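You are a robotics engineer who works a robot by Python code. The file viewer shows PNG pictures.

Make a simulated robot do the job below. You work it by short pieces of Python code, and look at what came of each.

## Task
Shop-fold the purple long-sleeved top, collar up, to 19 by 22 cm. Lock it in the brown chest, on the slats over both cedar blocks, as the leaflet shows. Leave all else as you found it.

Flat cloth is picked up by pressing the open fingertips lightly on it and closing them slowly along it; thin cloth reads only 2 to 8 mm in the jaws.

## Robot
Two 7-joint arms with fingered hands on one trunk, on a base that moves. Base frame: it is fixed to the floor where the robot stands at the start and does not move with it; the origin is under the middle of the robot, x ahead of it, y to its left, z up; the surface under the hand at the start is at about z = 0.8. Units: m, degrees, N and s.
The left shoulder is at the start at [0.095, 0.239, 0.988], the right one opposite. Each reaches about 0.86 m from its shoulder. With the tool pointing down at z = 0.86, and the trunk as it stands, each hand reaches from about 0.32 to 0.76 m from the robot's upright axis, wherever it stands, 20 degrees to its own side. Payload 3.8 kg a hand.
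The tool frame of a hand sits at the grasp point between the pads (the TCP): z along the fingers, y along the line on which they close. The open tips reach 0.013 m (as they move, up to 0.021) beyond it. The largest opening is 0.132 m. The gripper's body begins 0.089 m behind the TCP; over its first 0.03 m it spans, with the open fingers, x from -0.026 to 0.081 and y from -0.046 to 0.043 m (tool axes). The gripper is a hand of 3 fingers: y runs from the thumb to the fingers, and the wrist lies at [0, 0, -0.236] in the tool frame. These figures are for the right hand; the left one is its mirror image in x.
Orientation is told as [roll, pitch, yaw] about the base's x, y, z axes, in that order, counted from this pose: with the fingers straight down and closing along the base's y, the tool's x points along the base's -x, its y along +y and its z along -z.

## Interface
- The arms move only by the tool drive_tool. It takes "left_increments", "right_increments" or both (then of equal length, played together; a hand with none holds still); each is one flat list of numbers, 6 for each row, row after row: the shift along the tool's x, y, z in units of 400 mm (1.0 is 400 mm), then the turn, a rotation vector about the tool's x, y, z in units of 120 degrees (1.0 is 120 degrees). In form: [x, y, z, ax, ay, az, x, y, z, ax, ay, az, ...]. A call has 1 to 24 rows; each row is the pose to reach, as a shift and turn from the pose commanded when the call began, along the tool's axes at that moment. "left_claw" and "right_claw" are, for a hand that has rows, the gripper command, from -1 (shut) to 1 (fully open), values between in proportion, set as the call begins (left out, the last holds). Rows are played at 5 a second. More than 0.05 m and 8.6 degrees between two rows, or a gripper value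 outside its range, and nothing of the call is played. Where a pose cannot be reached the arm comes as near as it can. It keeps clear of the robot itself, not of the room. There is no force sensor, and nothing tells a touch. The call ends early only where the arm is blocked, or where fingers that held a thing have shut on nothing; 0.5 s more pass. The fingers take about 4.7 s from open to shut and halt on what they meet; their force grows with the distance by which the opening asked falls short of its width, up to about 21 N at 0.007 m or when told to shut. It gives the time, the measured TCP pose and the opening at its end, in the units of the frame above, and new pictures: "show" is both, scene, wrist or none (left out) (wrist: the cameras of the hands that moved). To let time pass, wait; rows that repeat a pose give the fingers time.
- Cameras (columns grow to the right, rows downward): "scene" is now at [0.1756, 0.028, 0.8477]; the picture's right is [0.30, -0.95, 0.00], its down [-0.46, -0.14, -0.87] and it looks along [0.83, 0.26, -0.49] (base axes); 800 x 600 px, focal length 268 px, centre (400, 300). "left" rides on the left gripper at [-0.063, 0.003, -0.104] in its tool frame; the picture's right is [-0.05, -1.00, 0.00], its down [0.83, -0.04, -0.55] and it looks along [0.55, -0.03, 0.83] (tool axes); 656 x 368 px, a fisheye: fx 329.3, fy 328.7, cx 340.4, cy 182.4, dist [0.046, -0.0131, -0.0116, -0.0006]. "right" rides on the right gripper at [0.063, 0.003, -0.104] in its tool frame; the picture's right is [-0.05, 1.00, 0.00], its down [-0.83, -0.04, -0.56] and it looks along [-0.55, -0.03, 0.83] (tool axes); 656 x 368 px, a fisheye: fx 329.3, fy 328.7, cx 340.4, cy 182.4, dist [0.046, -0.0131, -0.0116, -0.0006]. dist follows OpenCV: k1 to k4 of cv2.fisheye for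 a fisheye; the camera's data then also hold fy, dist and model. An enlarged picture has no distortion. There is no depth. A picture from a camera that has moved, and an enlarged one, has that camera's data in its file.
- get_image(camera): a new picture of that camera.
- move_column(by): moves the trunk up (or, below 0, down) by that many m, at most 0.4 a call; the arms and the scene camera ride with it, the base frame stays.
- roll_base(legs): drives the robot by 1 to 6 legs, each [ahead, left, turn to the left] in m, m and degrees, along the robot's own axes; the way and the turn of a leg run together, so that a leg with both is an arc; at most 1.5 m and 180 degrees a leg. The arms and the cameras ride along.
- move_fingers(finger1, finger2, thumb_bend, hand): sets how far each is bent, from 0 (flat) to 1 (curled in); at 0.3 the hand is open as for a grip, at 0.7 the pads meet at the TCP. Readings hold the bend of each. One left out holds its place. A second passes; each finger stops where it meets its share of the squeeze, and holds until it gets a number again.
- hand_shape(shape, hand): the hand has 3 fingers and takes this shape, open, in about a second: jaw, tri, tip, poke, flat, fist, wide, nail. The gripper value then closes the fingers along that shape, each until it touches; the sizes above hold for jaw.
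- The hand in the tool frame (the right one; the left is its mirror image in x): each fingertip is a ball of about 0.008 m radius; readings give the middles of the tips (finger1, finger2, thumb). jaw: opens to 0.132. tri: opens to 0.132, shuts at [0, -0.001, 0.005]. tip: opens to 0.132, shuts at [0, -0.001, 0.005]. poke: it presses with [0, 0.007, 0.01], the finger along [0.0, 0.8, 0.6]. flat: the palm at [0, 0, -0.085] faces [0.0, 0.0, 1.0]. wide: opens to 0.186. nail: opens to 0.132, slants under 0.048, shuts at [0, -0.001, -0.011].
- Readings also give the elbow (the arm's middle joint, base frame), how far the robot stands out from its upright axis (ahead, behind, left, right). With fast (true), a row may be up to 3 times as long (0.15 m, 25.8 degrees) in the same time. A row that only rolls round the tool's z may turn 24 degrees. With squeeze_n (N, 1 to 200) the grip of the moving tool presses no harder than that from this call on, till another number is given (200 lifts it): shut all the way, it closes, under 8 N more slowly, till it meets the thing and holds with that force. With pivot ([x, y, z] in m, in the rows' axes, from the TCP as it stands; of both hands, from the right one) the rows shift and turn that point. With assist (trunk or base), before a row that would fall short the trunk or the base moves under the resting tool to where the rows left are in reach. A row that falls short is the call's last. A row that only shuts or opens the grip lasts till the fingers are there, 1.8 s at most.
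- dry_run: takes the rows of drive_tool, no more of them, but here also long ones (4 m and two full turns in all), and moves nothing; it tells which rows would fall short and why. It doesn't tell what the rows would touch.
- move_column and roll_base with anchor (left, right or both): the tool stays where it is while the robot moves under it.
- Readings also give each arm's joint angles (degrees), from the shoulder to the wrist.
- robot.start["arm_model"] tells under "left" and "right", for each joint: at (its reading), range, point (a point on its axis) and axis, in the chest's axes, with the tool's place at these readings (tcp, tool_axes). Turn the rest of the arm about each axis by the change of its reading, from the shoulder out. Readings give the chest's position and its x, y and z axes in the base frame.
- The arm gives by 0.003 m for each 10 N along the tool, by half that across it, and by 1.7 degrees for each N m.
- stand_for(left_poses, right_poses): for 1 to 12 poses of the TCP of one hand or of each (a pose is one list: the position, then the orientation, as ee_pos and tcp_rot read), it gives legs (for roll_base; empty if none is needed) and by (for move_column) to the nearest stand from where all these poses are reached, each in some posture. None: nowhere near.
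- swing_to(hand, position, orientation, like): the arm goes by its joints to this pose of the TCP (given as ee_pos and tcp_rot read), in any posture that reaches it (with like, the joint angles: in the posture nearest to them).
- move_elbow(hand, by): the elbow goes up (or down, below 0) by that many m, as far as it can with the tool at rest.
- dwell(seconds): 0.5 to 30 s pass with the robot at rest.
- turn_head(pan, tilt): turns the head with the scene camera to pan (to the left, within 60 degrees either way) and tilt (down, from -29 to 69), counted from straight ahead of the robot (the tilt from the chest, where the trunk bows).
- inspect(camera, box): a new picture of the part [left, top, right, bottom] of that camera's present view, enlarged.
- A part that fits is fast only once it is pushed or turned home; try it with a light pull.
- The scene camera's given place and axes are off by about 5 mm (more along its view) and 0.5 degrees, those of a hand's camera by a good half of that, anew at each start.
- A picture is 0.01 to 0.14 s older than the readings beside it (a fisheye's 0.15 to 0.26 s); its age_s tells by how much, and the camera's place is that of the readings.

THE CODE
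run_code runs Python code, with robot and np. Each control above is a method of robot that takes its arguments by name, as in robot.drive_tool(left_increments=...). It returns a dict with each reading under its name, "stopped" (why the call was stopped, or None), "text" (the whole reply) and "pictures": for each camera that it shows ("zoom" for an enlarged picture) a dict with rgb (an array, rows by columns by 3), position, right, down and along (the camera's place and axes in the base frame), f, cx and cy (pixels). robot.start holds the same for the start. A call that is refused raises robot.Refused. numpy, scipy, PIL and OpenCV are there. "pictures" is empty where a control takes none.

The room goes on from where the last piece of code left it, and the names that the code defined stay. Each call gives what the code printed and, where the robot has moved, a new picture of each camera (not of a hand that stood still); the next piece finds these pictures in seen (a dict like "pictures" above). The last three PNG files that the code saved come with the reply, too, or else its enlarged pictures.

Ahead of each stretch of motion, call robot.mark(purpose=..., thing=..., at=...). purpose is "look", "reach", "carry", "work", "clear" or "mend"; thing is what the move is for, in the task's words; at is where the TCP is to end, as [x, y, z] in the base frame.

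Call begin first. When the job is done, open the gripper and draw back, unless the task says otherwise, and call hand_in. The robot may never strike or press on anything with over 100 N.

Request:
begin()

```text
The code runs in /workdir/runs/start0.
time: 0.0
left_ee_pos: [0.3969, 0.4481, 0.9477]
left_tcp_rot: [-0.2, 0.3, -0.2]
left_grip_width: 0.132
left_shape: jaw
left_bend: [0.3, 0.3, 0.3]
left_fingertips: [[-0.0121, 0.0736, 0.0043], [0.0125, 0.0742, 0.0053], [-0.0006, -0.0747, 0.0042]]
left_joint angles: [67.2, 127.7, -26.0, 106.8, -56.5, 91.7, -72.9]
left_elbow: [0.1071, 0.5131, 1.16]
right_ee_pos: [0.3032, -0.0065, 1.0315]
right_tcp_rot: [-0.1, 0.2, 0.2]
right_grip_width: 0.132
right_shape: jaw
right_bend: [0.3, 0.3, 0.3]
right_fingertips: [[0.0116, 0.0741, 0.0054], [-0.0116, 0.0747, 0.0049], [0.0008, -0.0752, 0.0041]]
right_joint angles: [153.3, 48.5, -64.2, 112.1, 131.2, -99.7, 15.2]
right_elbow: [0.3591, -0.2921, 1.199]
trunk travel left (down, up): [-0.297, 0.185]
robot x, y, heading: [0.0021, -0.0004, -0.1]
stands out: [0.48, 0.29, 0.59, 0.35]
chest position: [0.0554, 0.0001, 0.9988]
chest axes: [[0.8415, 0.0, -0.5403], [0.0, 1.0, 0.0], [0.5403, 0.0, 0.8415]]
head pan, tilt: [17.3, 29.0]
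at 0 s; pictures: scene, right, left
```

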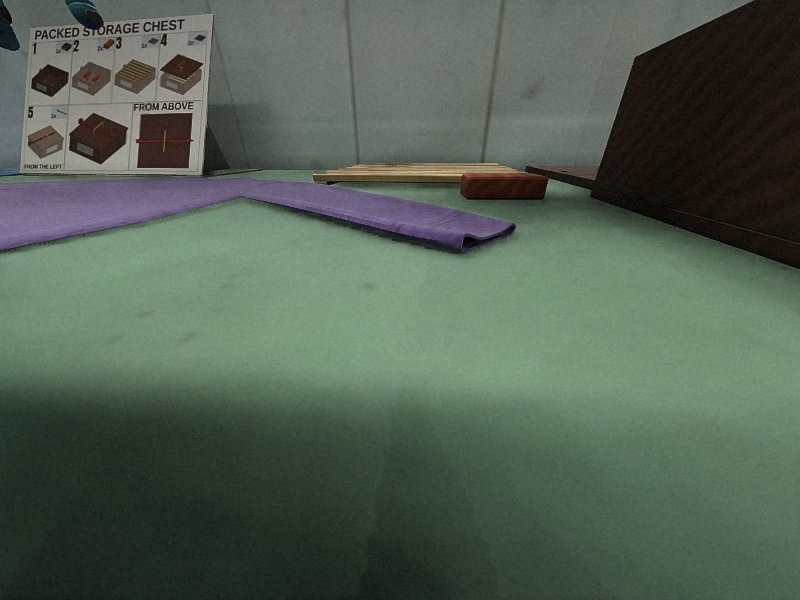

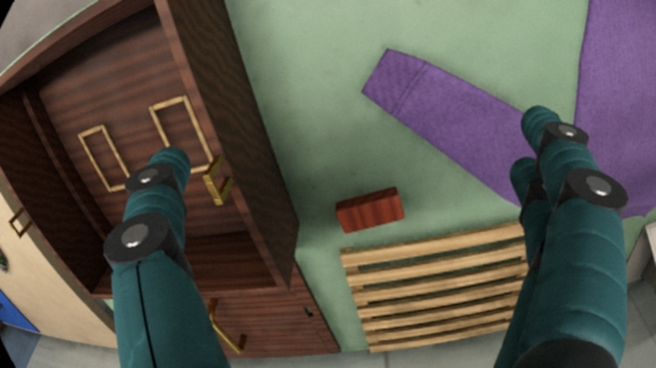

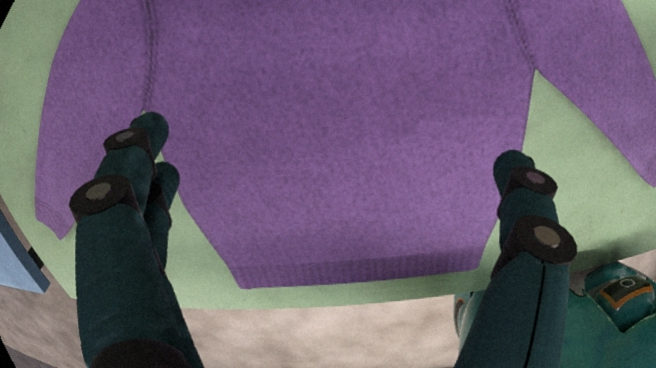

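```python
r=robot.inspect(camera="scene", box=[10,5,230,185])
print(r['text'])
print({k:v for k,v in robot.start.items() if k not in('pictures','text')})
for k,p in robot.start['pictures'].items():
    print(k,{a:b for a,b in p.items() if a!='rgb'})
```

```text
3.33 times; it has an f, cx and cy of its own
{'stopped': None, 'time': 0.0, 'left_ee_pos': [0.3969, 0.4481, 0.9477], 'left_tcp_rot': [-0.2, 0.3, -0.2], 'left_grip_width': 0.132, 'left_shape': 'jaw', 'left_bend': [0.3, 0.3, 0.3], 'left_fingertips': [[-0.0121, 0.0736, 0.0043], [0.0125, 0.0742, 0.0053], [-0.0006, -0.0747, 0.0042]], 'left_joint angles': [67.2, 127.7, -26.0, 106.8, -56.5, 91.7, -72.9], 'left_elbow': [0.1071, 0.5131, 1.16], 'right_ee_pos': [0.3032, -0.0065, 1.0315], 'right_tcp_rot': [-0.1, 0.2, 0.2], 'right_grip_width': 0.132, 'right_shape': 'jaw', 'right_bend': [0.3, 0.3, 0.3], 'right_fingertips': [[0.0116, 0.0741, 0.0054], [-0.0116, 0.0747, 0.0049], [0.0008, -0.0752, 0.0041]], 'right_joint angles': [153.3, 48.5, -64.2, 112.1, 131.2, -99.7, 15.2], 'right_elbow': [0.3591, -0.2921, 1.199], 'trunk travel left (down, up)': [-0.297, 0.185], 'robot x, y, heading': [0.0021, -0.0004, -0.1], 'stands out': [0.48, 0.29, 0.59, 0.35], 'chest position': [0.0554, 0.0001, 0.9988], 'chest axes': [[0.8415, 0.0, -0.5403], [0.0, 1.0, 0.0], [0.5403, 0.0, 0.8415]], 'head pan, tilt': [17.3, 29.0], 'arm_model': {'left': {'at': [67.21, 127.71, -25.99, 106.8, -56.54, 91.74, -72.93], 'range': [[-66.0, 170.0], [-23.0, 147.0], [-147.0, 147.0], [2.0, 144.0], [-164.0, 164.0], [-115.0, 115.0], [-172.0, 172.0]], 'point': [[0.02, 0.1739, 0.0], [0.0388, 0.2392, 0.0119], [0.0075, 0.3219, 0.0513], [-0.0439, 0.5132, 0.1633], [0.0283, 0.5088, 0.2319], [0.188, 0.4489, 0.3409], [0.2175, 0.4488, 0.2945]], 'axis': [[0.0, -0.9553, -0.2955], [0.3874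, -0.2724, 0.8807], [0.3232, -0.8546, -0.4065], [0.6063, 0.5168, -0.6044], [-0.789, 0.2959, -0.5384], [0.2514, 0.9551, 0.1566], [-0.5364, 0.0028, 0.844]], 'slides': [False, False, False, False, False, False, False], 'tcp': [0.3147, 0.4482, 0.1414], 'tool_axes': [[-0.844, 0.0027, -0.5364], [0.0038, 1.0, -0.0009], [0.5364, -0.0028, -0.844]]}, 'right': {'at': [153.35, 48.53, -64.18, 112.12, 131.19, -99.68, 15.15], 'range': [[-66.0, 170.0], [-23.0, 147.0], [-147.0, 147.0], [2.0, 144.0], [-164.0, 164.0], [-115.0, 115.0], [-172.0, 172.0]], 'point': [[0.02, -0.1739, 0.0], [0.0292, -0.2315, 0.0369], [0.0662, -0.2577, 0.1223], [0.1474, -0.2919, 0.3322], [0.1263, -0.1986, 0.3604], [0.0635, -0.0062, 0.3605], [0.0931, -0.0063, 0.3141]], 'axis': [[0.0, -0.9553, 0.2955], [0.8937, -0.1326, -0.4286], [0.3831, -0.2713, 0.8829], [-0.9061, -0.2959, 0.3023], [-0.3104, 0.9506, 0.0002], [0.813, 0.2653, 0.5183], [0.5378, -0.0011, -0.8431]], 'slides': [False, False, False, False, False, False, False], 'tcp': [0.1906, -0.0065, 0.1612], 'tool_axes': [[-0.8431, -0.0041, -0.5378], [-0.0028, 1.0, -0.0032], [0.5378, -0.0011, -0.8431]]}}}
scene {'position': array([0.1756, 0.028 , 0.8477]), 'right': array([ 0.2977, -0.9546,  0.    ]), 'down': array([-0.4635, -0.1446, -0.8742]), 'along': array([ 0.8346,  0.2603, -0.4855]), 'f': 268.1, 'cx': 400.0, 'cy': 300.0, 'age_s': 0.081}
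right {'position': array([ 0.2408, -0.0035,  1.136 ]), 'right': array([ 0.0471,  0.9989, -0.0012]), 'down': array([ 0.8328, -0.0386,  0.5521]), 'along': array([ 0.5514, -0.0269, -0.8338]), 'f': 329.3, 'cx': 340.4, 'cy': 182.4, 'fy': 328.7, 'dist': array([ 0.046 , -0.0131, -0.0116, -0.0006]), 'model': 'fisheye', 'age_s': 0.217}
left {'position': array([0.4602, 0.4513, 1.0517]), 'right': array([ 0.0498, -0.9988,  0.0023]), 'down': array([-0.8276, -0.04  ,  0.5598]), 'along': array([-0.559 , -0.0298, -0.8286]), 'f': 329.3, 'cx': 340.4, 'cy': 182.4, 'fy': 328.7, 'dist': array([ 0.046 , -0.0131, -0.0116, -0.0006]), 'model': 'fisheye', 'age_s': 0.22}
at 0 s; pictures: 002_zoom.png
```

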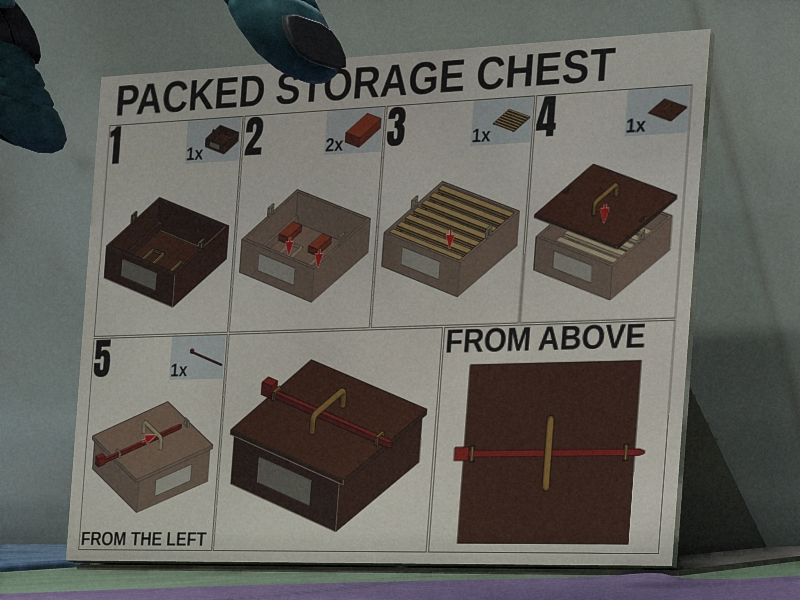

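```python
from PIL import Image
for i,b in enumerate([[30,30,125,105],[110,25,210,100],[25,95,145,175]]):
    r=robot.inspect(camera="scene", box=b)
    print(r['text'])
    Image.fromarray(r['pictures']['zoom']['rgb']).save(f'l{i}.png')
```

```text
8.00 times; it has an f, cx and cy of its own
8.00 times; it has an f, cx and cy of its own
6.67 times; it has an f, cx and cy of its own
at 0 s; pictures: l0.png, l1.png, l2.png
```

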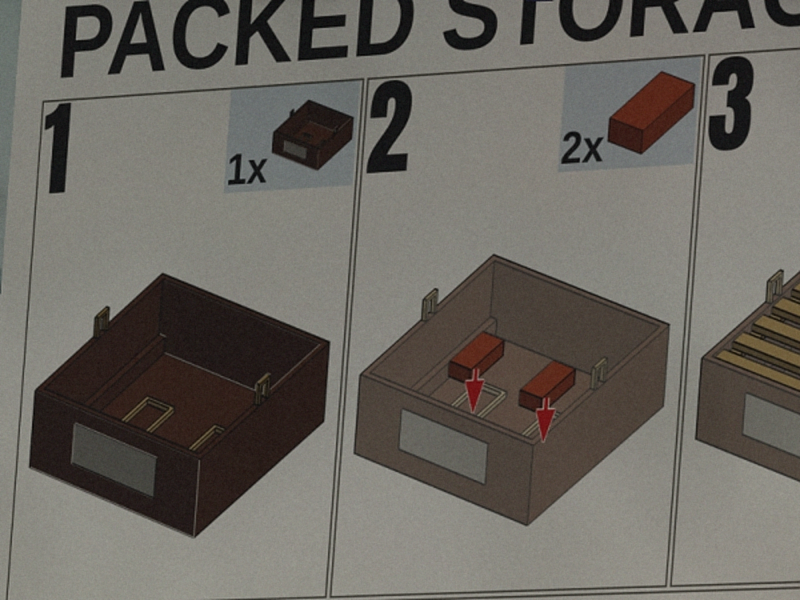

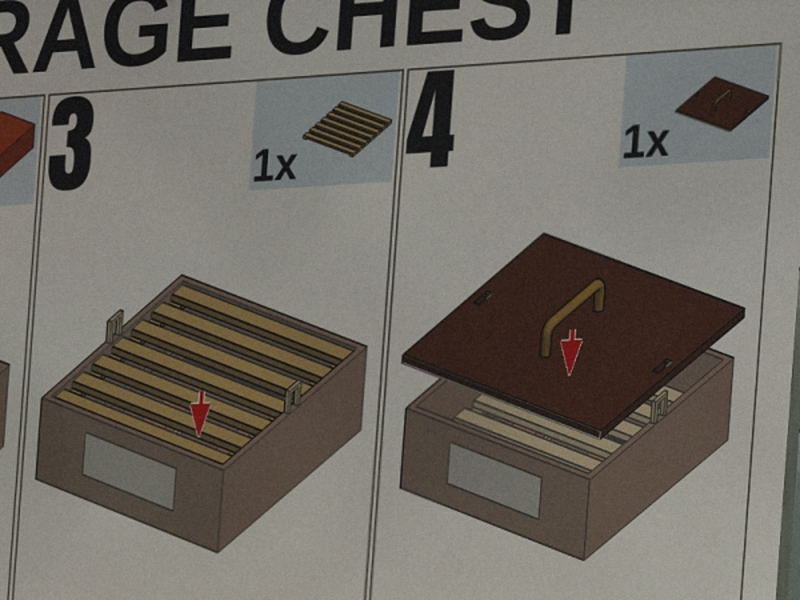

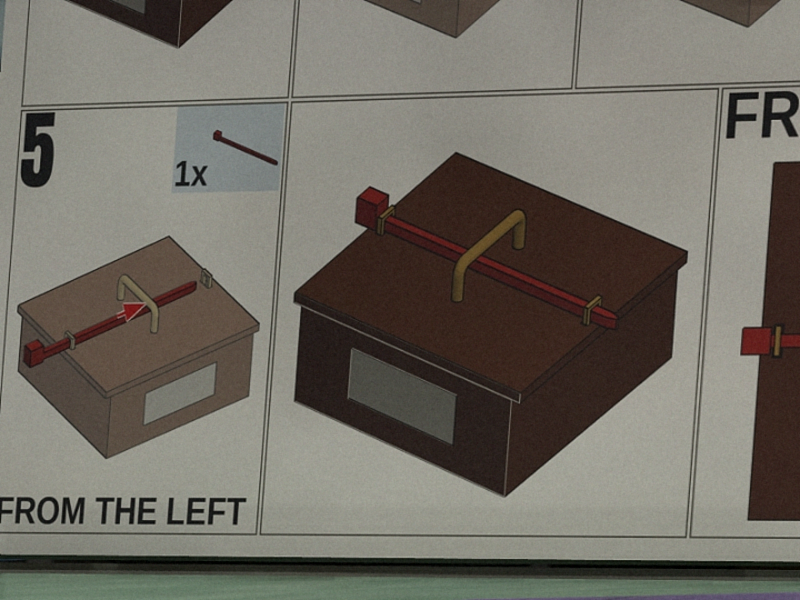

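```python
robot.mark(purpose="look", thing="the table with the top and the chest", at=[0.30,-0.01,1.21])
r=robot.move_column(by=0.185)
print(r['text'])
```

```text
time: 2.8
left_ee_pos: [0.3988, 0.4479, 1.1293]
left_tcp_rot: [-0.2, 0.5, -0.3]
left_grip_width: 0.132
left_shape: jaw
left_bend: [0.3, 0.3, 0.3]
left_fingertips: [[-0.0121, 0.0736, 0.0043], [0.0125, 0.0742, 0.0053], [-0.0006, -0.0747, 0.0042]]
left_joint angles: [63.9, 88.5, -28.1, 93.9, -80.9, 115.0, -65.2]
left_elbow: [0.1441, 0.5351, 1.2382]
right_ee_pos: [0.305, -0.006, 1.2147]
right_tcp_rot: [0.1, 0.3, 0.2]
right_grip_width: 0.132
right_shape: jaw
right_bend: [0.3, 0.3, 0.3]
right_fingertips: [[0.0116, 0.0741, 0.0054], [-0.0116, 0.0747, 0.0049], [0.0008, -0.0752, 0.0041]]
right_joint angles: [113.1, 37.5, -50.7, 101.7, 117.8, -111.0, 8.2]
right_elbow: [0.319, -0.2799, 1.3312]
trunk travel left (down, up): [-0.482, 0.0]
robot x, y, heading: [0.0022, -0.0004, -0.1]
stands out: [0.49, 0.28, 0.6, 0.34]
chest position: [-0.0171, 0.0004, 1.1838]
chest axes: [[0.9927, -0.0001, -0.1205], [0.0001, 1.0, -0.0002], [0.1205, 0.0001, 0.9927]]
head pan, tilt: [17.3, 29.0]
at 3 s; pictures: scene, right, left
```

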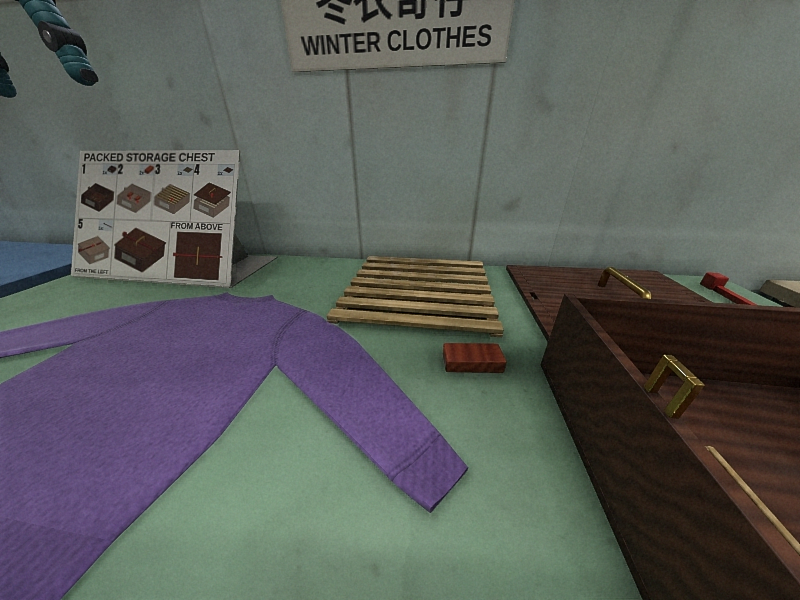

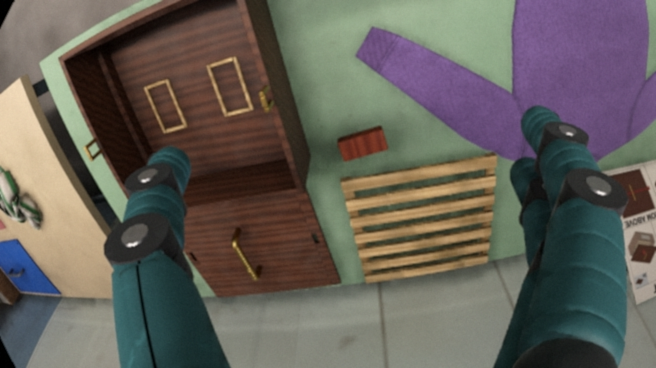

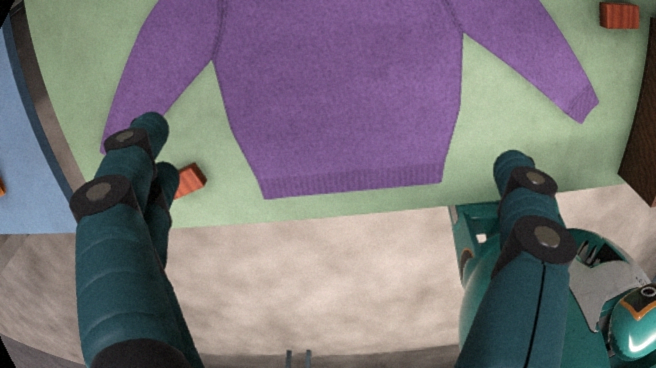

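```python
import cv2, pickle
from scipy.spatial.transform import Rotation as Rot
P={}
def keep(name,p):
    P[name]=p
    Image.fromarray(p['rgb']).save(name+'.png')
    print(name,{a:(np.round(b,4).tolist() if hasattr(b,'shape') else b) for a,b in p.items() if a!='rgb'})
for k in seen: P['up_'+k]=seen[k]
for k in robot.start['pictures']: P['start_'+k]=robot.start['pictures'][k]
print({a:b for a,b in seen['scene'].items() if a!='rgb'})
robot.mark(purpose="look", thing="the purple top", at=[0.3988,0.4479,1.1293])
r=robot.turn_head(pan=55,tilt=35)
keep('s_left',r['pictures']['scene'])
robot.mark(purpose="look", thing="the brown chest", at=[0.305,-0.006,1.2147])
r=robot.turn_head(pan=-25,tilt=30)
keep('s_right',r['pictures']['scene'])
```

```text
{'position': array([0.1988, 0.0281, 1.0684]), 'right': array([ 2.976e-01, -9.547e-01, -1.000e-04]), 'down': array([-0.4643, -0.1447, -0.8738]), 'along': array([ 0.8342,  0.2601, -0.4863]), 'f': 268.1, 'cx': 400.0, 'cy': 300.0, 'age_s': 0.096}
s_left {'position': [0.1716, 0.0653, 1.0591], 'right': [0.7173, -0.6967, 0.0], 'down': [-0.3991, -0.411, -0.8196], 'along': [0.5711, 0.588, -0.5729], 'f': 268.1, 'cx': 400.0, 'cy': 300.0, 'age_s': 0.097}
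s_right {'position': [0.1929, -0.0394, 1.067], 'right': [-0.4223, -0.9065, 0.0], 'down': [-0.4537, 0.2114, -0.8657], 'along': [0.7847, -0.3656, -0.5005], 'f': 268.1, 'cx': 400.0, 'cy': 300.0, 'age_s': 0.089}
at 6 s; pictures: scene, s_left.png, s_right.png
```

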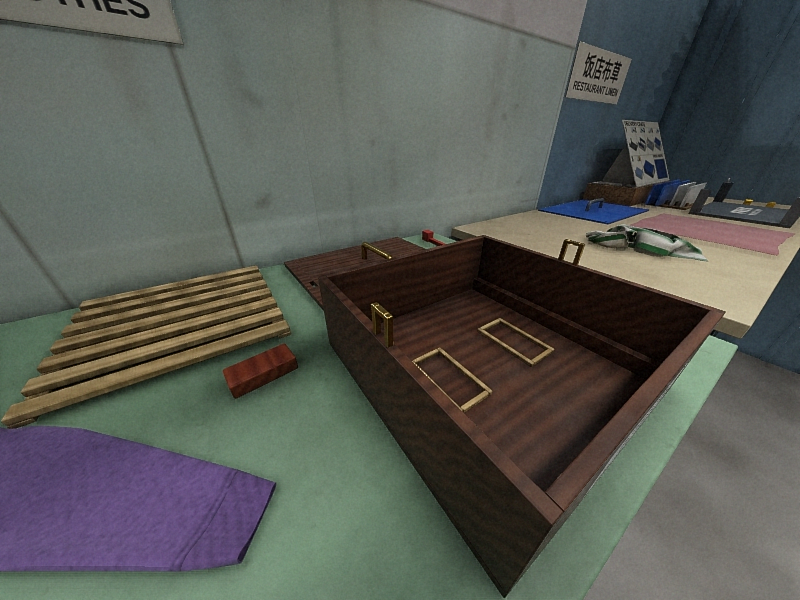

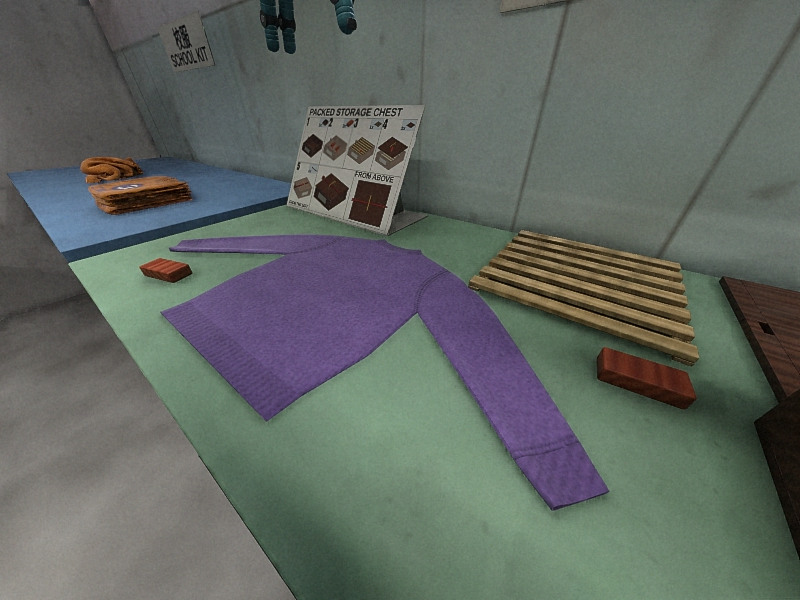

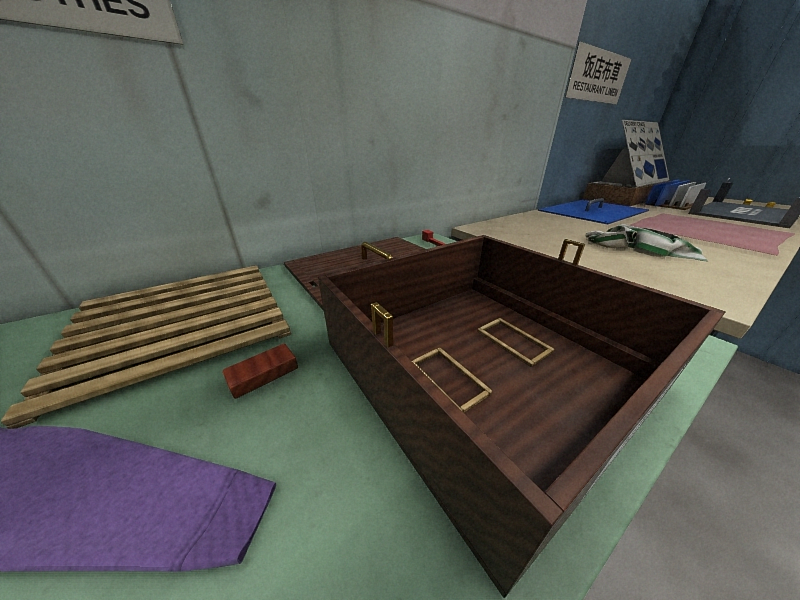

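```python
def ray(p,u,v):
    u=np.asarray(u,float);v=np.asarray(v,float)
    if p.get('model')=='fisheye':
        K=np.array([[p['f'],0,p['cx']],[0,p['fy'],p['cy']],[0,0,1]])
        x=(u-p['cx'])/p['f'];y=(v-p['cy'])/p['fy']
        td=np.hypot(x,y);th=td.copy();k=p['dist']
        for _ in range(20):
            t2=th*th
            fv=th*(1+k[0]*t2+k[1]*t2**2+k[2]*t2**3+k[3]*t2**4)-td
            df=1+3*k[0]*t2+5*k[1]*t2**2+7*k[2]*t2**3+9*k[3]*t2**4
            th=th-fv/df
        s=np.sin(th)/np.maximum(td,1e-9)
        d=np.stack([x*s,y*s,np.cos(th)],-1)
    else:
        d=np.stack([(u-p['cx'])/p['f'],(v-p['cy'])/p.get('fy',p['f']),np.ones_like(u)],-1)
    M=np.stack([p['right'],p['down'],p['along']])
    w=d@M
    return w/np.linalg.norm(w,axis=-1,keepdims=True)
def proj(p,X):
    X=np.asarray(X,float)
    M=np.stack([p['right'],p['down'],p['along']])
    c=(X-p['position'])@np.linalg.inv(M)
    if p.get('model')=='fisheye':
        r=np.hypot(c[...,0],c[...,1]);th=np.arctan2(r,c[...,2]);k=p['dist'];t2=th*th
        td=th*(1+k[0]*t2+k[1]*t2**2+k[2]*t2**3+k[3]*t2**4)
        s=td/np.maximum(r,1e-9)
        u=p['cx']+p['f']*c[...,0]*s;v=p['cy']+p['fy']*c[...,1]*s
        bad=th>1.35
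    else:
        z=np.maximum(c[...,2],1e-6)
        u=p['cx']+p['f']*c[...,0]/z;v=p['cy']+p.get('fy',p['f'])*c[...,1]/z
        bad=c[...,2]<=0
    u=np.where(bad,-1e4,u);v=np.where(bad,-1e4,v)
    return np.stack([u,v],-1)
def onz(p,u,v,z):
    d=ray(p,u,v);t=(z-p['position'][2])/d[...,2]
    return p['position']+d*np.asarray(t)[...,None]
def tri(obs):
    A=np.zeros((3,3));b=np.zeros(3)
    for p,u,v in obs:
        d=ray(p,u,v);Q=np.eye(3)-np.outer(d,d);A+=Q;b+=Q@p['position']
    X=np.linalg.solve(A,b)
    res=[np.linalg.norm(np.cross(X-p['position'],ray(p,u,v))) for p,u,v in obs]
    return np.round(X,4),np.round(res,4)
def ortho(p,z,x0,x1,y0,y1,ppm=1000,grid=0.05,name=None,gain=1.0):
    # up = +x, left = +y
    H=int(round((x1-x0)*ppm));W=int(round((y1-y0)*ppm))
    xs=x1-np.arange(H)/ppm;ys=y1-np.arange(W)/ppm
    X=np.stack(list(np.meshgrid(xs,ys,indexing='ij'))+[np.full((H,W),z)],-1)
    uv=proj(p,X).astype(np.float32)
    im=cv2.remap(p['rgb'],uv[...,0],uv[...,1],cv2.INTER_CUBIC)
    im=np.clip(im.astype(float)*gain,0,255).astype(np.uint8)
    if grid:
        ov=im.copy()
        for x in np.arange(np.ceil(x0/grid-1e-6)*grid,x1+1e-6,grid):
            r=int(round((x1-x)*ppm));cv2.line(ov,(0,r),(W,r),(255,255,255),1)
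        for y in np.arange(np.ceil(y0/grid-1e-6)*grid,y1+1e-6,grid):
            c=int(round((y1-y)*ppm));cv2.line(ov,(c,0),(c,H),(255,255,255),1)
        im=cv2.addWeighted(ov,0.25,im,0.75,0)
        for x in np.arange(np.ceil(x0/grid-1e-6)*grid,x1+1e-6,grid):
            r=int(round((x1-x)*ppm));cv2.putText(im,f'{x:.2f}',(2,r-2),0,0.38,(255,255,0),1)
        for y in np.arange(np.ceil(y0/grid-1e-6)*grid,y1+1e-6,grid):
            c=int(round((y1-y)*ppm));cv2.putText(im,f'{y:.2f}',(c+1,12),0,0.35,(255,255,0),1)
    if name: Image.fromarray(im).save(name+'.png')
    return im
S0,S1,SL,SR=P['start_scene'],P['up_scene'],P['s_left'],P['s_right']
print('cuff far',tri([(S0,516,224),(S1,468,468),(SL,609,491),(SR,276,483),(P['up_right'],374,27),(P['start_right'],388,48)]))
print('cuff near',tri([(S0,462,251),(S1,432,512),(SL,553,510),(SR,240,563),(P['up_right'],356,55),(P['start_right'],362,91)]))
print('armpit',tri([(S0,241,197),(S1,277,365),(SL,418,313),(P['up_left'],463,33),(P['start_left'],536,68)]))
print('hemR',tri([(SL,267,420),(P['up_left'],441,182),(P['start_left'],477,268)]))
print('hemL',tri([(SL,160,312),(P['up_left'],264,199),(P['start_left'],241,288)]))
a=ortho(SL,0.8,0.1,0.95,-0.1,1.0,name='o1')
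a=ortho(S1,0.8,0.1,0.95,-0.55,0.75,name='o2')
a=ortho(P['up_left'],0.8,0.1,0.75,-0.1,1.0,name='o3')
```

```text
cuff far (array([0.3149, 0.021 , 0.84  ]), array([0.023 , 0.0195, 0.0137, 0.0252, 0.026 , 0.0244]))
cuff near (array([0.3322, 0.0302, 0.789 ]), array([0.0107, 0.0141, 0.0118, 0.0192, 0.0218, 0.0247]))
armpit (array([0.4179, 0.2834, 0.8036]), array([0.0008, 0.0047, 0.0034, 0.0052, 0.0026]))
hemR (array([0.1793, 0.2719, 0.8038]), array([0.0033, 0.0016, 0.0022]))
hemL (array([0.1343, 0.5583, 0.808 ]), array([0.0009, 0.002 , 0.0019]))
at 6 s; pictures: o1.png, o2.png, o3.png
```

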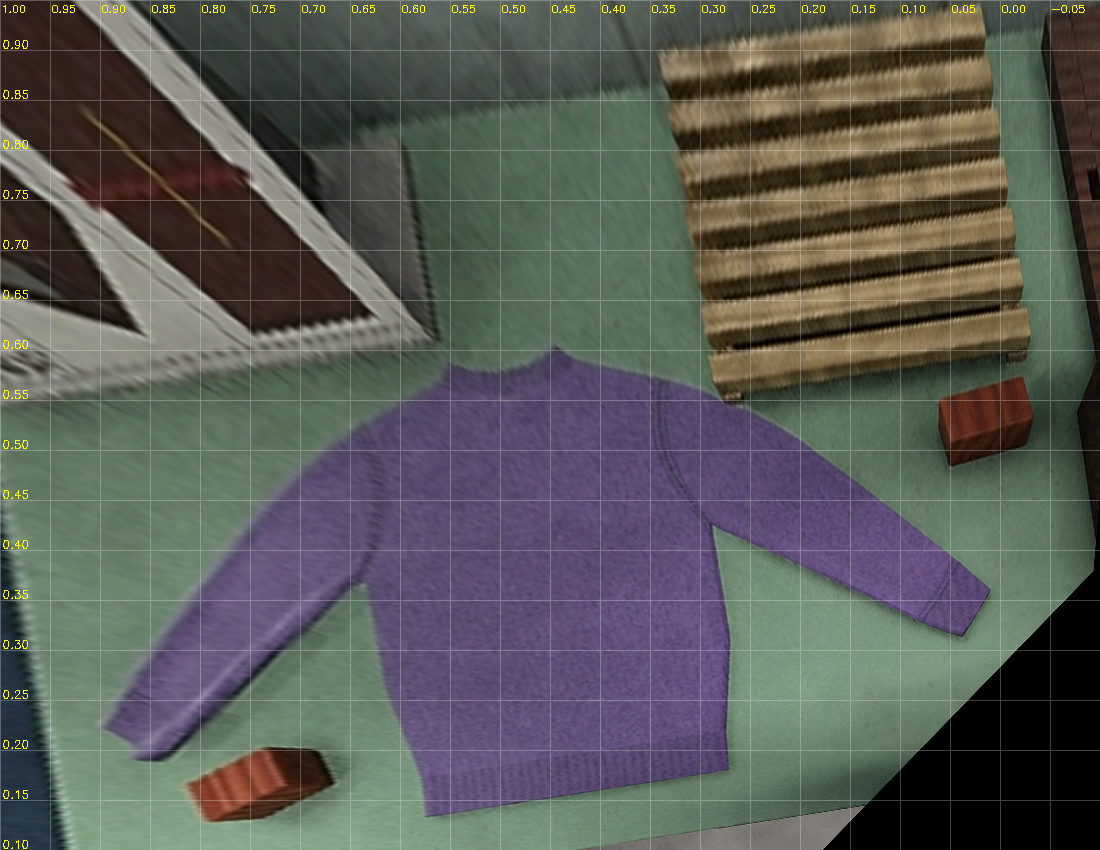

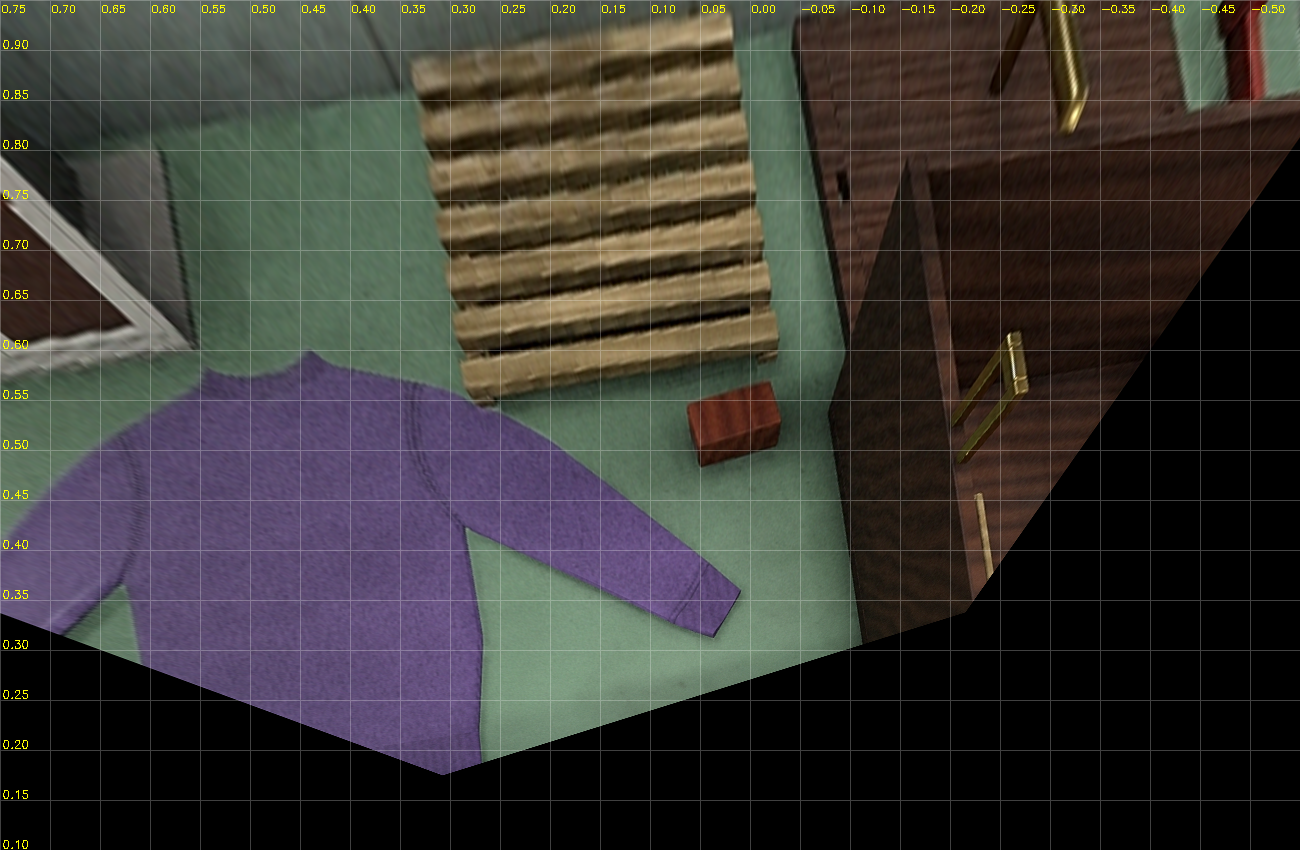

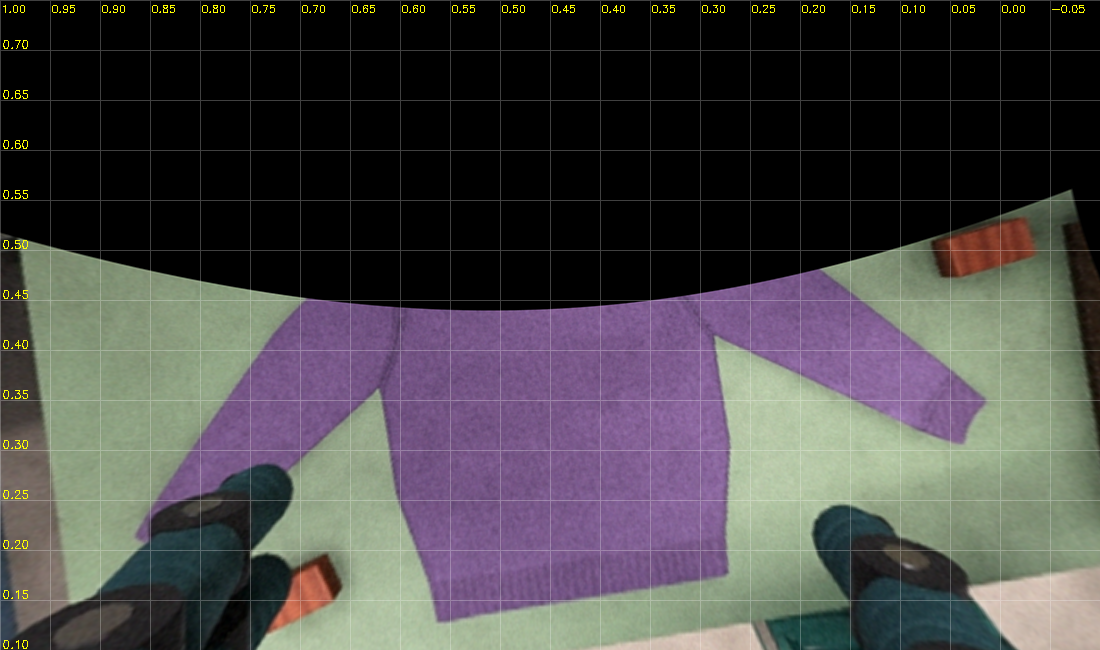

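```python
def zoom(cam,box,name,gain=1.0):
    r=robot.inspect(camera=cam,box=box)
    p=r['pictures']['zoom'];P[name]=p
    Image.fromarray(np.clip(p['rgb']*float(gain),0,255).astype(np.uint8)).save(name+'.png')
    return p
zoom('scene',[330,200,490,320],'z1',1.5)
zoom('scene',[340,280,560,445],'z2',1.8)
zoom('scene',[470,210,750,420],'z3',1.8)
```

```text
at 6 s; pictures: z1.png, z2.png, z3.png
```

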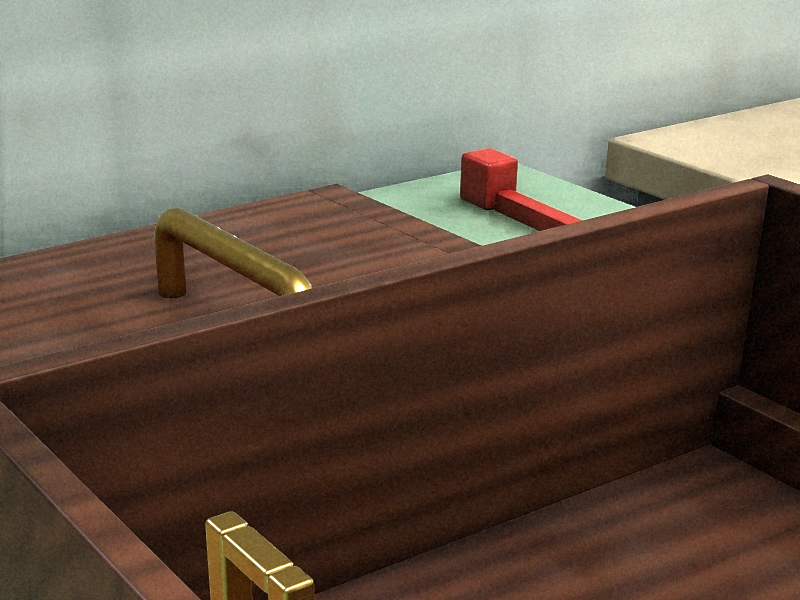

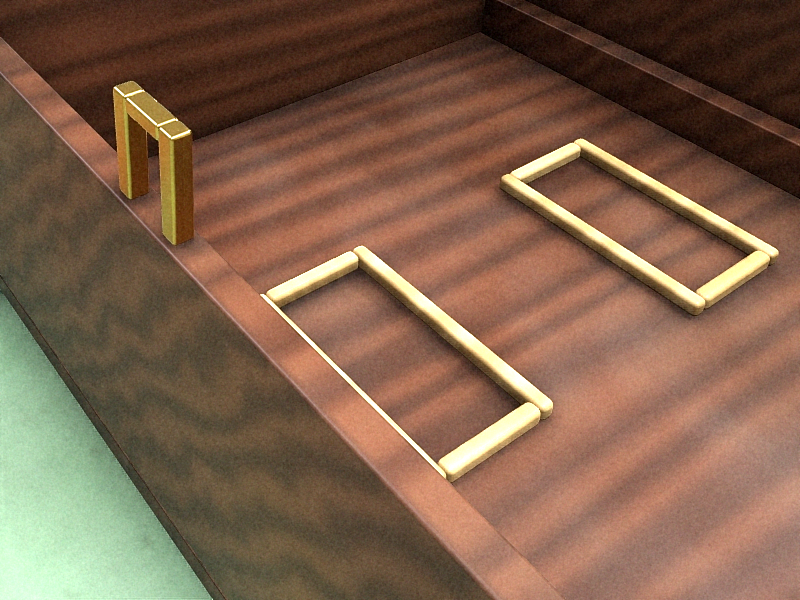

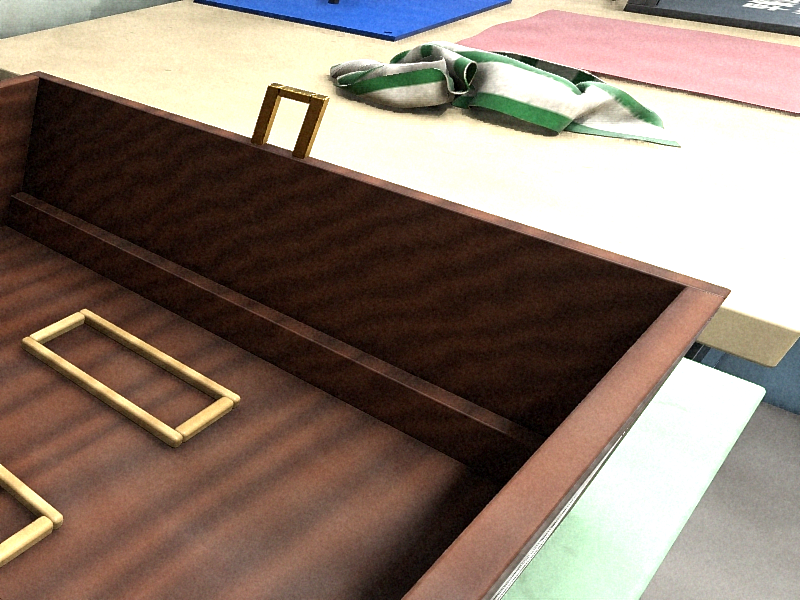

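```python
zoom('scene',[0,250,320,490],'z4',1.5)
zoom('right',[40,0,360,310],'z5',1.2)
zoom('left',[400,150,656,368],'z6',1.2)
```

```text
at 6 s; pictures: z4.png, z5.png, z6.png
```

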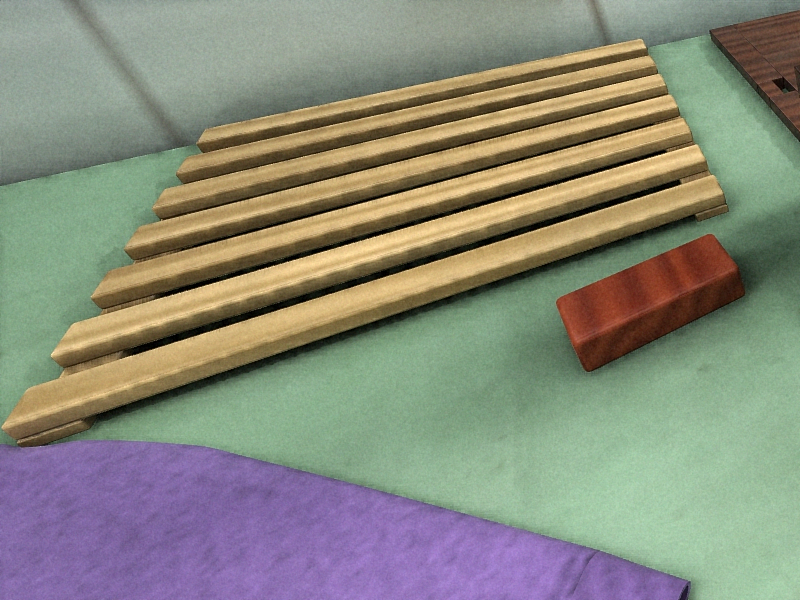

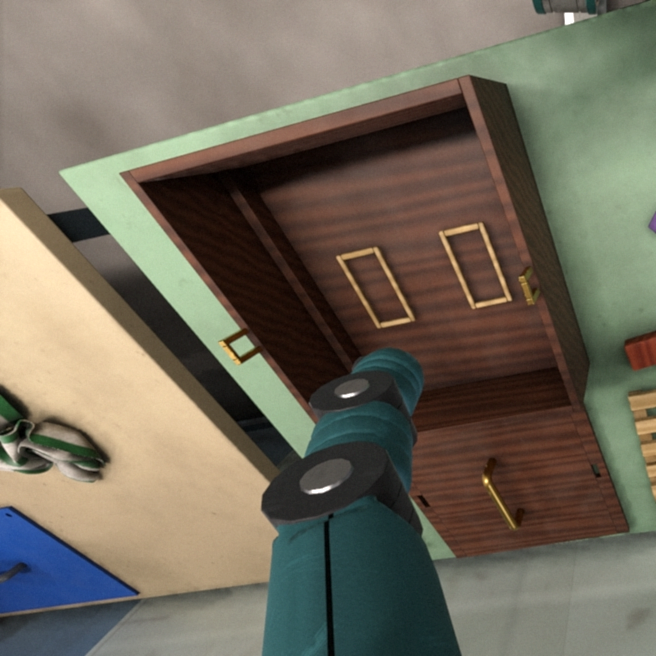

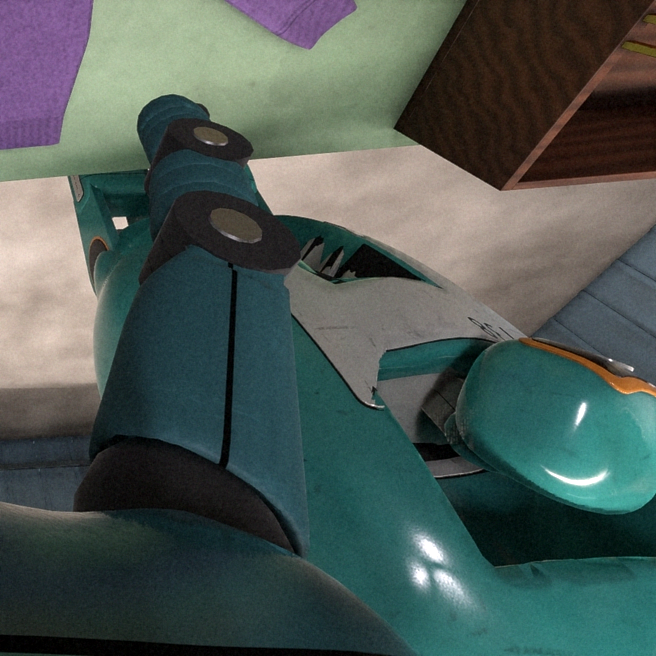

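```python
z1,z2,z3,z4,z5,z6=[P[f'z{i}'] for i in range(1,7)]
UR,UL,R0,L0=P['up_right'],P['up_left'],P['start_right'],P['start_left']
print('table corner',tri([(z3,766,390),(z5,60,171)]))
print('chest NR top',tri([(z3,731,290),(z5,120,173)]))
print('chest NL top',tri([(SR,553,524),(z5,470,75),(z6,502,190)]))
print('chest NL bot',tri([(SR,504,596),(z5,507,84),(z6,395,128)]))
print('chest FL top',tri([(SR,319,278),(z5,582,404),(S1,565,294),(S0,635,57),(R0,288,291)]))
print('chest FL bot',tri([(SR,329,343),(z5,589,372),(S1,541,365),(S0,590,197),(R0,299,224)]))
print('frameR a',tri([(z2,580,141),(z5,379,328)]),tri([(z2,503,179),(z5,414,320)]),tri([(z2,700,308),(z5,377,248)]),tri([(z2,777,253),(z5,337,257)]))
print('frameL a',tri([(z2,360,248),(z5,474,308)]),tri([(z2,262,296),(z5,511,300)]),tri([(z2,448,474),(z5,482,223)]),tri([(z2,551,408),(z5,440,232)]))
print('cuff',tri([(S0,516,224),(S1,468,468),(SL,609,491),(SR,276,483),(UR,356,55),(R0,362,91)]),tri([(S0,462,251),(S1,432,512),(SL,553,510),(SR,240,563),(UR,374,27),(R0,388,48)]))
print('lid FL',tri([(z4,710,31),(z5,628,531),(S1,506,266)]))
print('staple R top far',tri([(z3,271,84),(z5,234,366)]),tri([(z3,328,96),(z5,220,343)]))
print('slat NR',tri([(z4,714,175),(UR,341,179),(R0,341,250),(S1,500,323)]))
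a=ortho(SR,0.808,0.15,1.0,-0.65,0.2,name='o1',gain=1.5)
a=ortho(UR,0.80,0.15,1.0,-0.65,0.4,name='o2',gain=1.2)
```

```text
table corner (array([ 0.2595, -0.5997,  0.8191]), array([0.0006, 0.0006]))
chest NR top (array([ 0.2598, -0.4259,  0.9245]), array([0.0001, 0.0001]))
chest NL top (array([ 0.2116, -0.1253,  0.9125]), array([0.0034, 0.0033, 0.0015]))
chest NL bot (array([ 0.2118, -0.1245,  0.7991]), array([0.0048, 0.004 , 0.0012]))
chest FL top (array([ 0.5178, -0.0729,  0.9195]), array([0.0038, 0.0047, 0.0036, 0.0025, 0.0014]))
chest FL bot (array([ 0.5326, -0.0755,  0.803 ]), array([0.0017, 0.006 , 0.0017, 0.002 , 0.006 ]))
frameR a (array([ 0.4455, -0.3274,  0.8301]), array([0.0021, 0.0021])) (array([ 0.4376, -0.2801,  0.8296]), array([0.0017, 0.0017])) (array([ 0.3497, -0.2928,  0.83  ]), array([0.0016, 0.0016])) (array([ 0.3574, -0.3407,  0.831 ]), array([0.001, 0.001]))
frameL a (array([ 0.4256, -0.2029,  0.8297]), array([0.0026, 0.0026])) (array([ 0.4174, -0.1567,  0.8307]), array([0.0037, 0.0037])) (array([ 0.3272, -0.1674,  0.8385]), array([0.0034, 0.0034])) (array([ 0.3364, -0.216 ,  0.8315]), array([0.0012, 0.0012]))
cuff (array([0.3481, 0.0116, 0.8124]), array([0.0024, 0.0036, 0.0034, 0.005 , 0.0054, 0.0039])) (array([0.306 , 0.0382, 0.8073]), array([0.0029, 0.0051, 0.0036, 0.004 , 0.0071, 0.0048]))
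lid FL (array([ 0.8586, -0.0371,  0.8225]), array([0.0042, 0.0038, 0.0009]))
staple R top far (array([ 0.4284, -0.404 ,  0.9525]), array([0.0001, 0.0001])) (array([ 0.401 , -0.402 ,  0.9548]), array([0.0015, 0.0015]))
slat NR (array([ 0.539 , -0.0179,  0.8535]), array([0.0083, 0.0034, 0.0094, 0.0061]))
at 6 s; pictures: o1.png, o2.png
```

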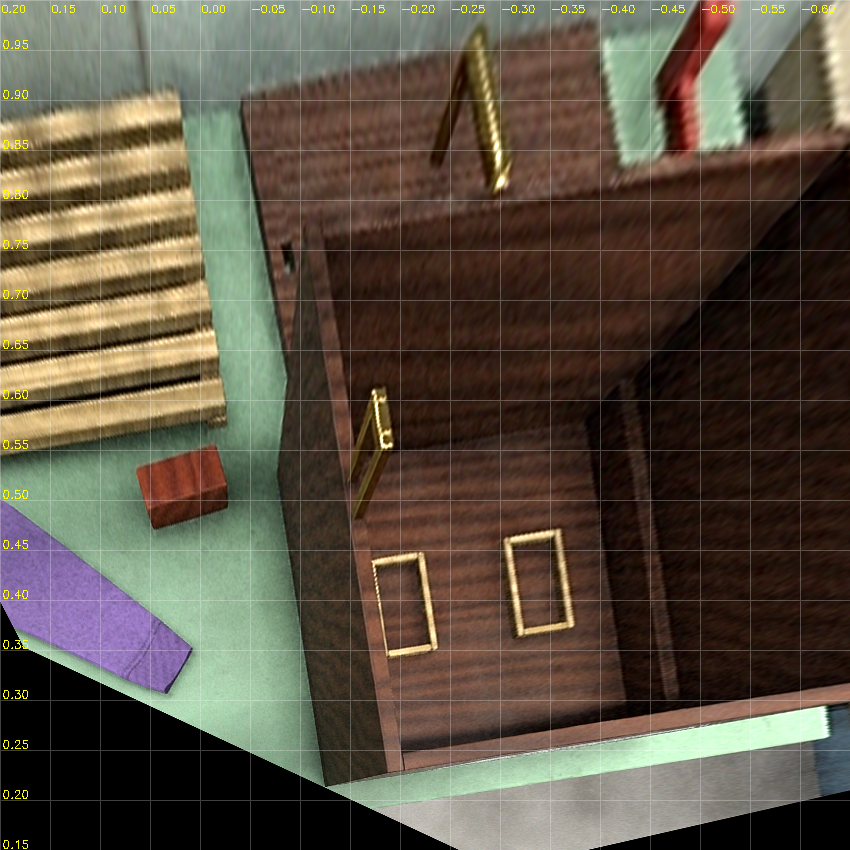

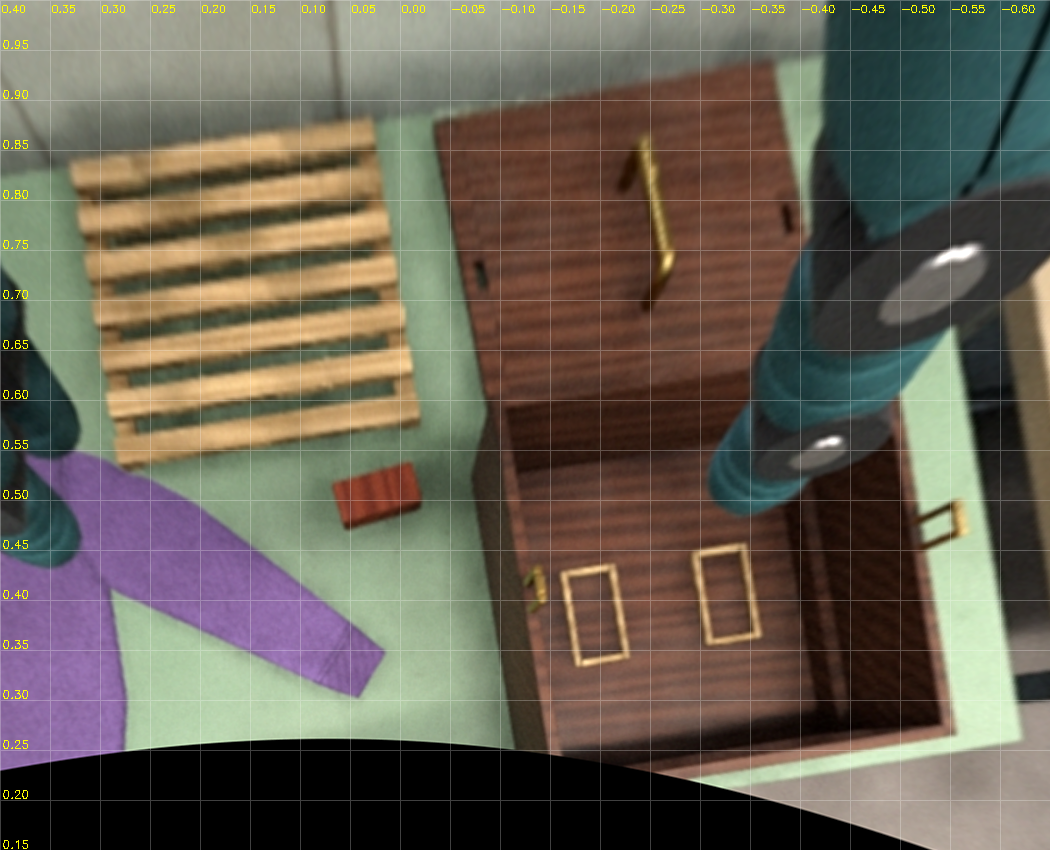

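```python
RD=np.diag([-1.,1.,-1.])
def rpy2R(a): return Rot.from_euler('xyz',a,degrees=True).as_matrix()@RD
def R2rpy(R): return Rot.from_matrix(R@RD).as_euler('xyz',degrees=True)
def Rz(a): return Rot.from_euler('z',a,degrees=True).as_matrix()
def Rx(a): return Rot.from_euler('x',a,degrees=True).as_matrix()
def Ry(a): return Rot.from_euler('y',a,degrees=True).as_matrix()
# own arm model
AM=robot.start['arm_model']
def fk(hand,q):
    m=AM[hand];T=np.eye(4);pts=[]
    for i in range(7):
        a=np.array(m['axis'][i]);a=a/np.linalg.norm(a);p=np.array(m['point'][i])
        pts.append((T@np.r_[p,1])[:3])
        R=Rot.from_rotvec(a*np.radians(q[i]-m['at'][i])).as_matrix()
        Ti=np.eye(4);Ti[:3,:3]=R;Ti[:3,3]=p-R@p;T=T@Ti
    return (T@np.r_[m['tcp'],1])[:3],T[:3,:3]@np.array(m['tool_axes']).T,np.array(pts)
last=r=robot.get_image(camera='scene')
print(r.keys())
st=robot.dry_run(right_increments=[0,0,0,0,0,0]);print(st['text'])
for h,q in (('left',[63.9, 88.5, -28.1, 93.9, -80.9, 115.0, -65.2]),('right',[113.1, 37.5, -50.7, 101.7, 117.8, -111.0, 8.2])):
    p,R,pts=fk(h,q);C=np.array([[0.9927, -0.0001, -0.1205], [0.0001, 1.0, -0.0002], [0.1205, 0.0001, 0.9927]]).T
    print(h,C@p+[-0.0171, 0.0004, 1.1838],R2rpy(C@R))
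TH=8.9;O=np.array([0.155,0.423,0])
def top(v,u,z): return O+Rz(TH)@np.array([v,u,0])+[0,0,z]
def pose6(p,R): return [float(x) for x in list(p)+list(R2rpy(R))]
Rr=Rz(TH)@RD;Rl=Rz(TH+180)@RD
Lp=[pose6(top(v,u,.815),Rl) for v,u in [(0.12,0.41),(0.05,-0.04),(0.33,0.14),(0.33,-0.14),(0.39,0.08),(0.03,0.08)]]
Rp=[pose6(top(v,u,.815),Rr) for v,u in [(0.12,-0.41),(0.05,0.04),(0.06,-0.14),(0.06,0.14),(0.39,-0.08),(0.03,-0.08)]]
s=robot.stand_for(left_poses=Lp,right_poses=Rp);print(s)
```

```text
dict_keys(['stopped', 'text', 'taken', 'pictures'])
every row is in reach
right fingertips at the last pose, as now bent (base frame): [[0.291, 0.067, 1.211], [0.315, 0.068, 1.211], [0.303, -0.081, 1.212]]
left [0.39899866 0.4479886  1.12979901] [-0.1590846   0.43984105 -0.34168537]
right [ 0.30502191 -0.00563004  1.21444115] [0.0468664  0.41940835 0.20542871]
{'stopped': None, 'text': 'legs: None\nby: None', 'legs': None, 'by': None, 'pictures': {}}
at 6 s; pictures: scene
```

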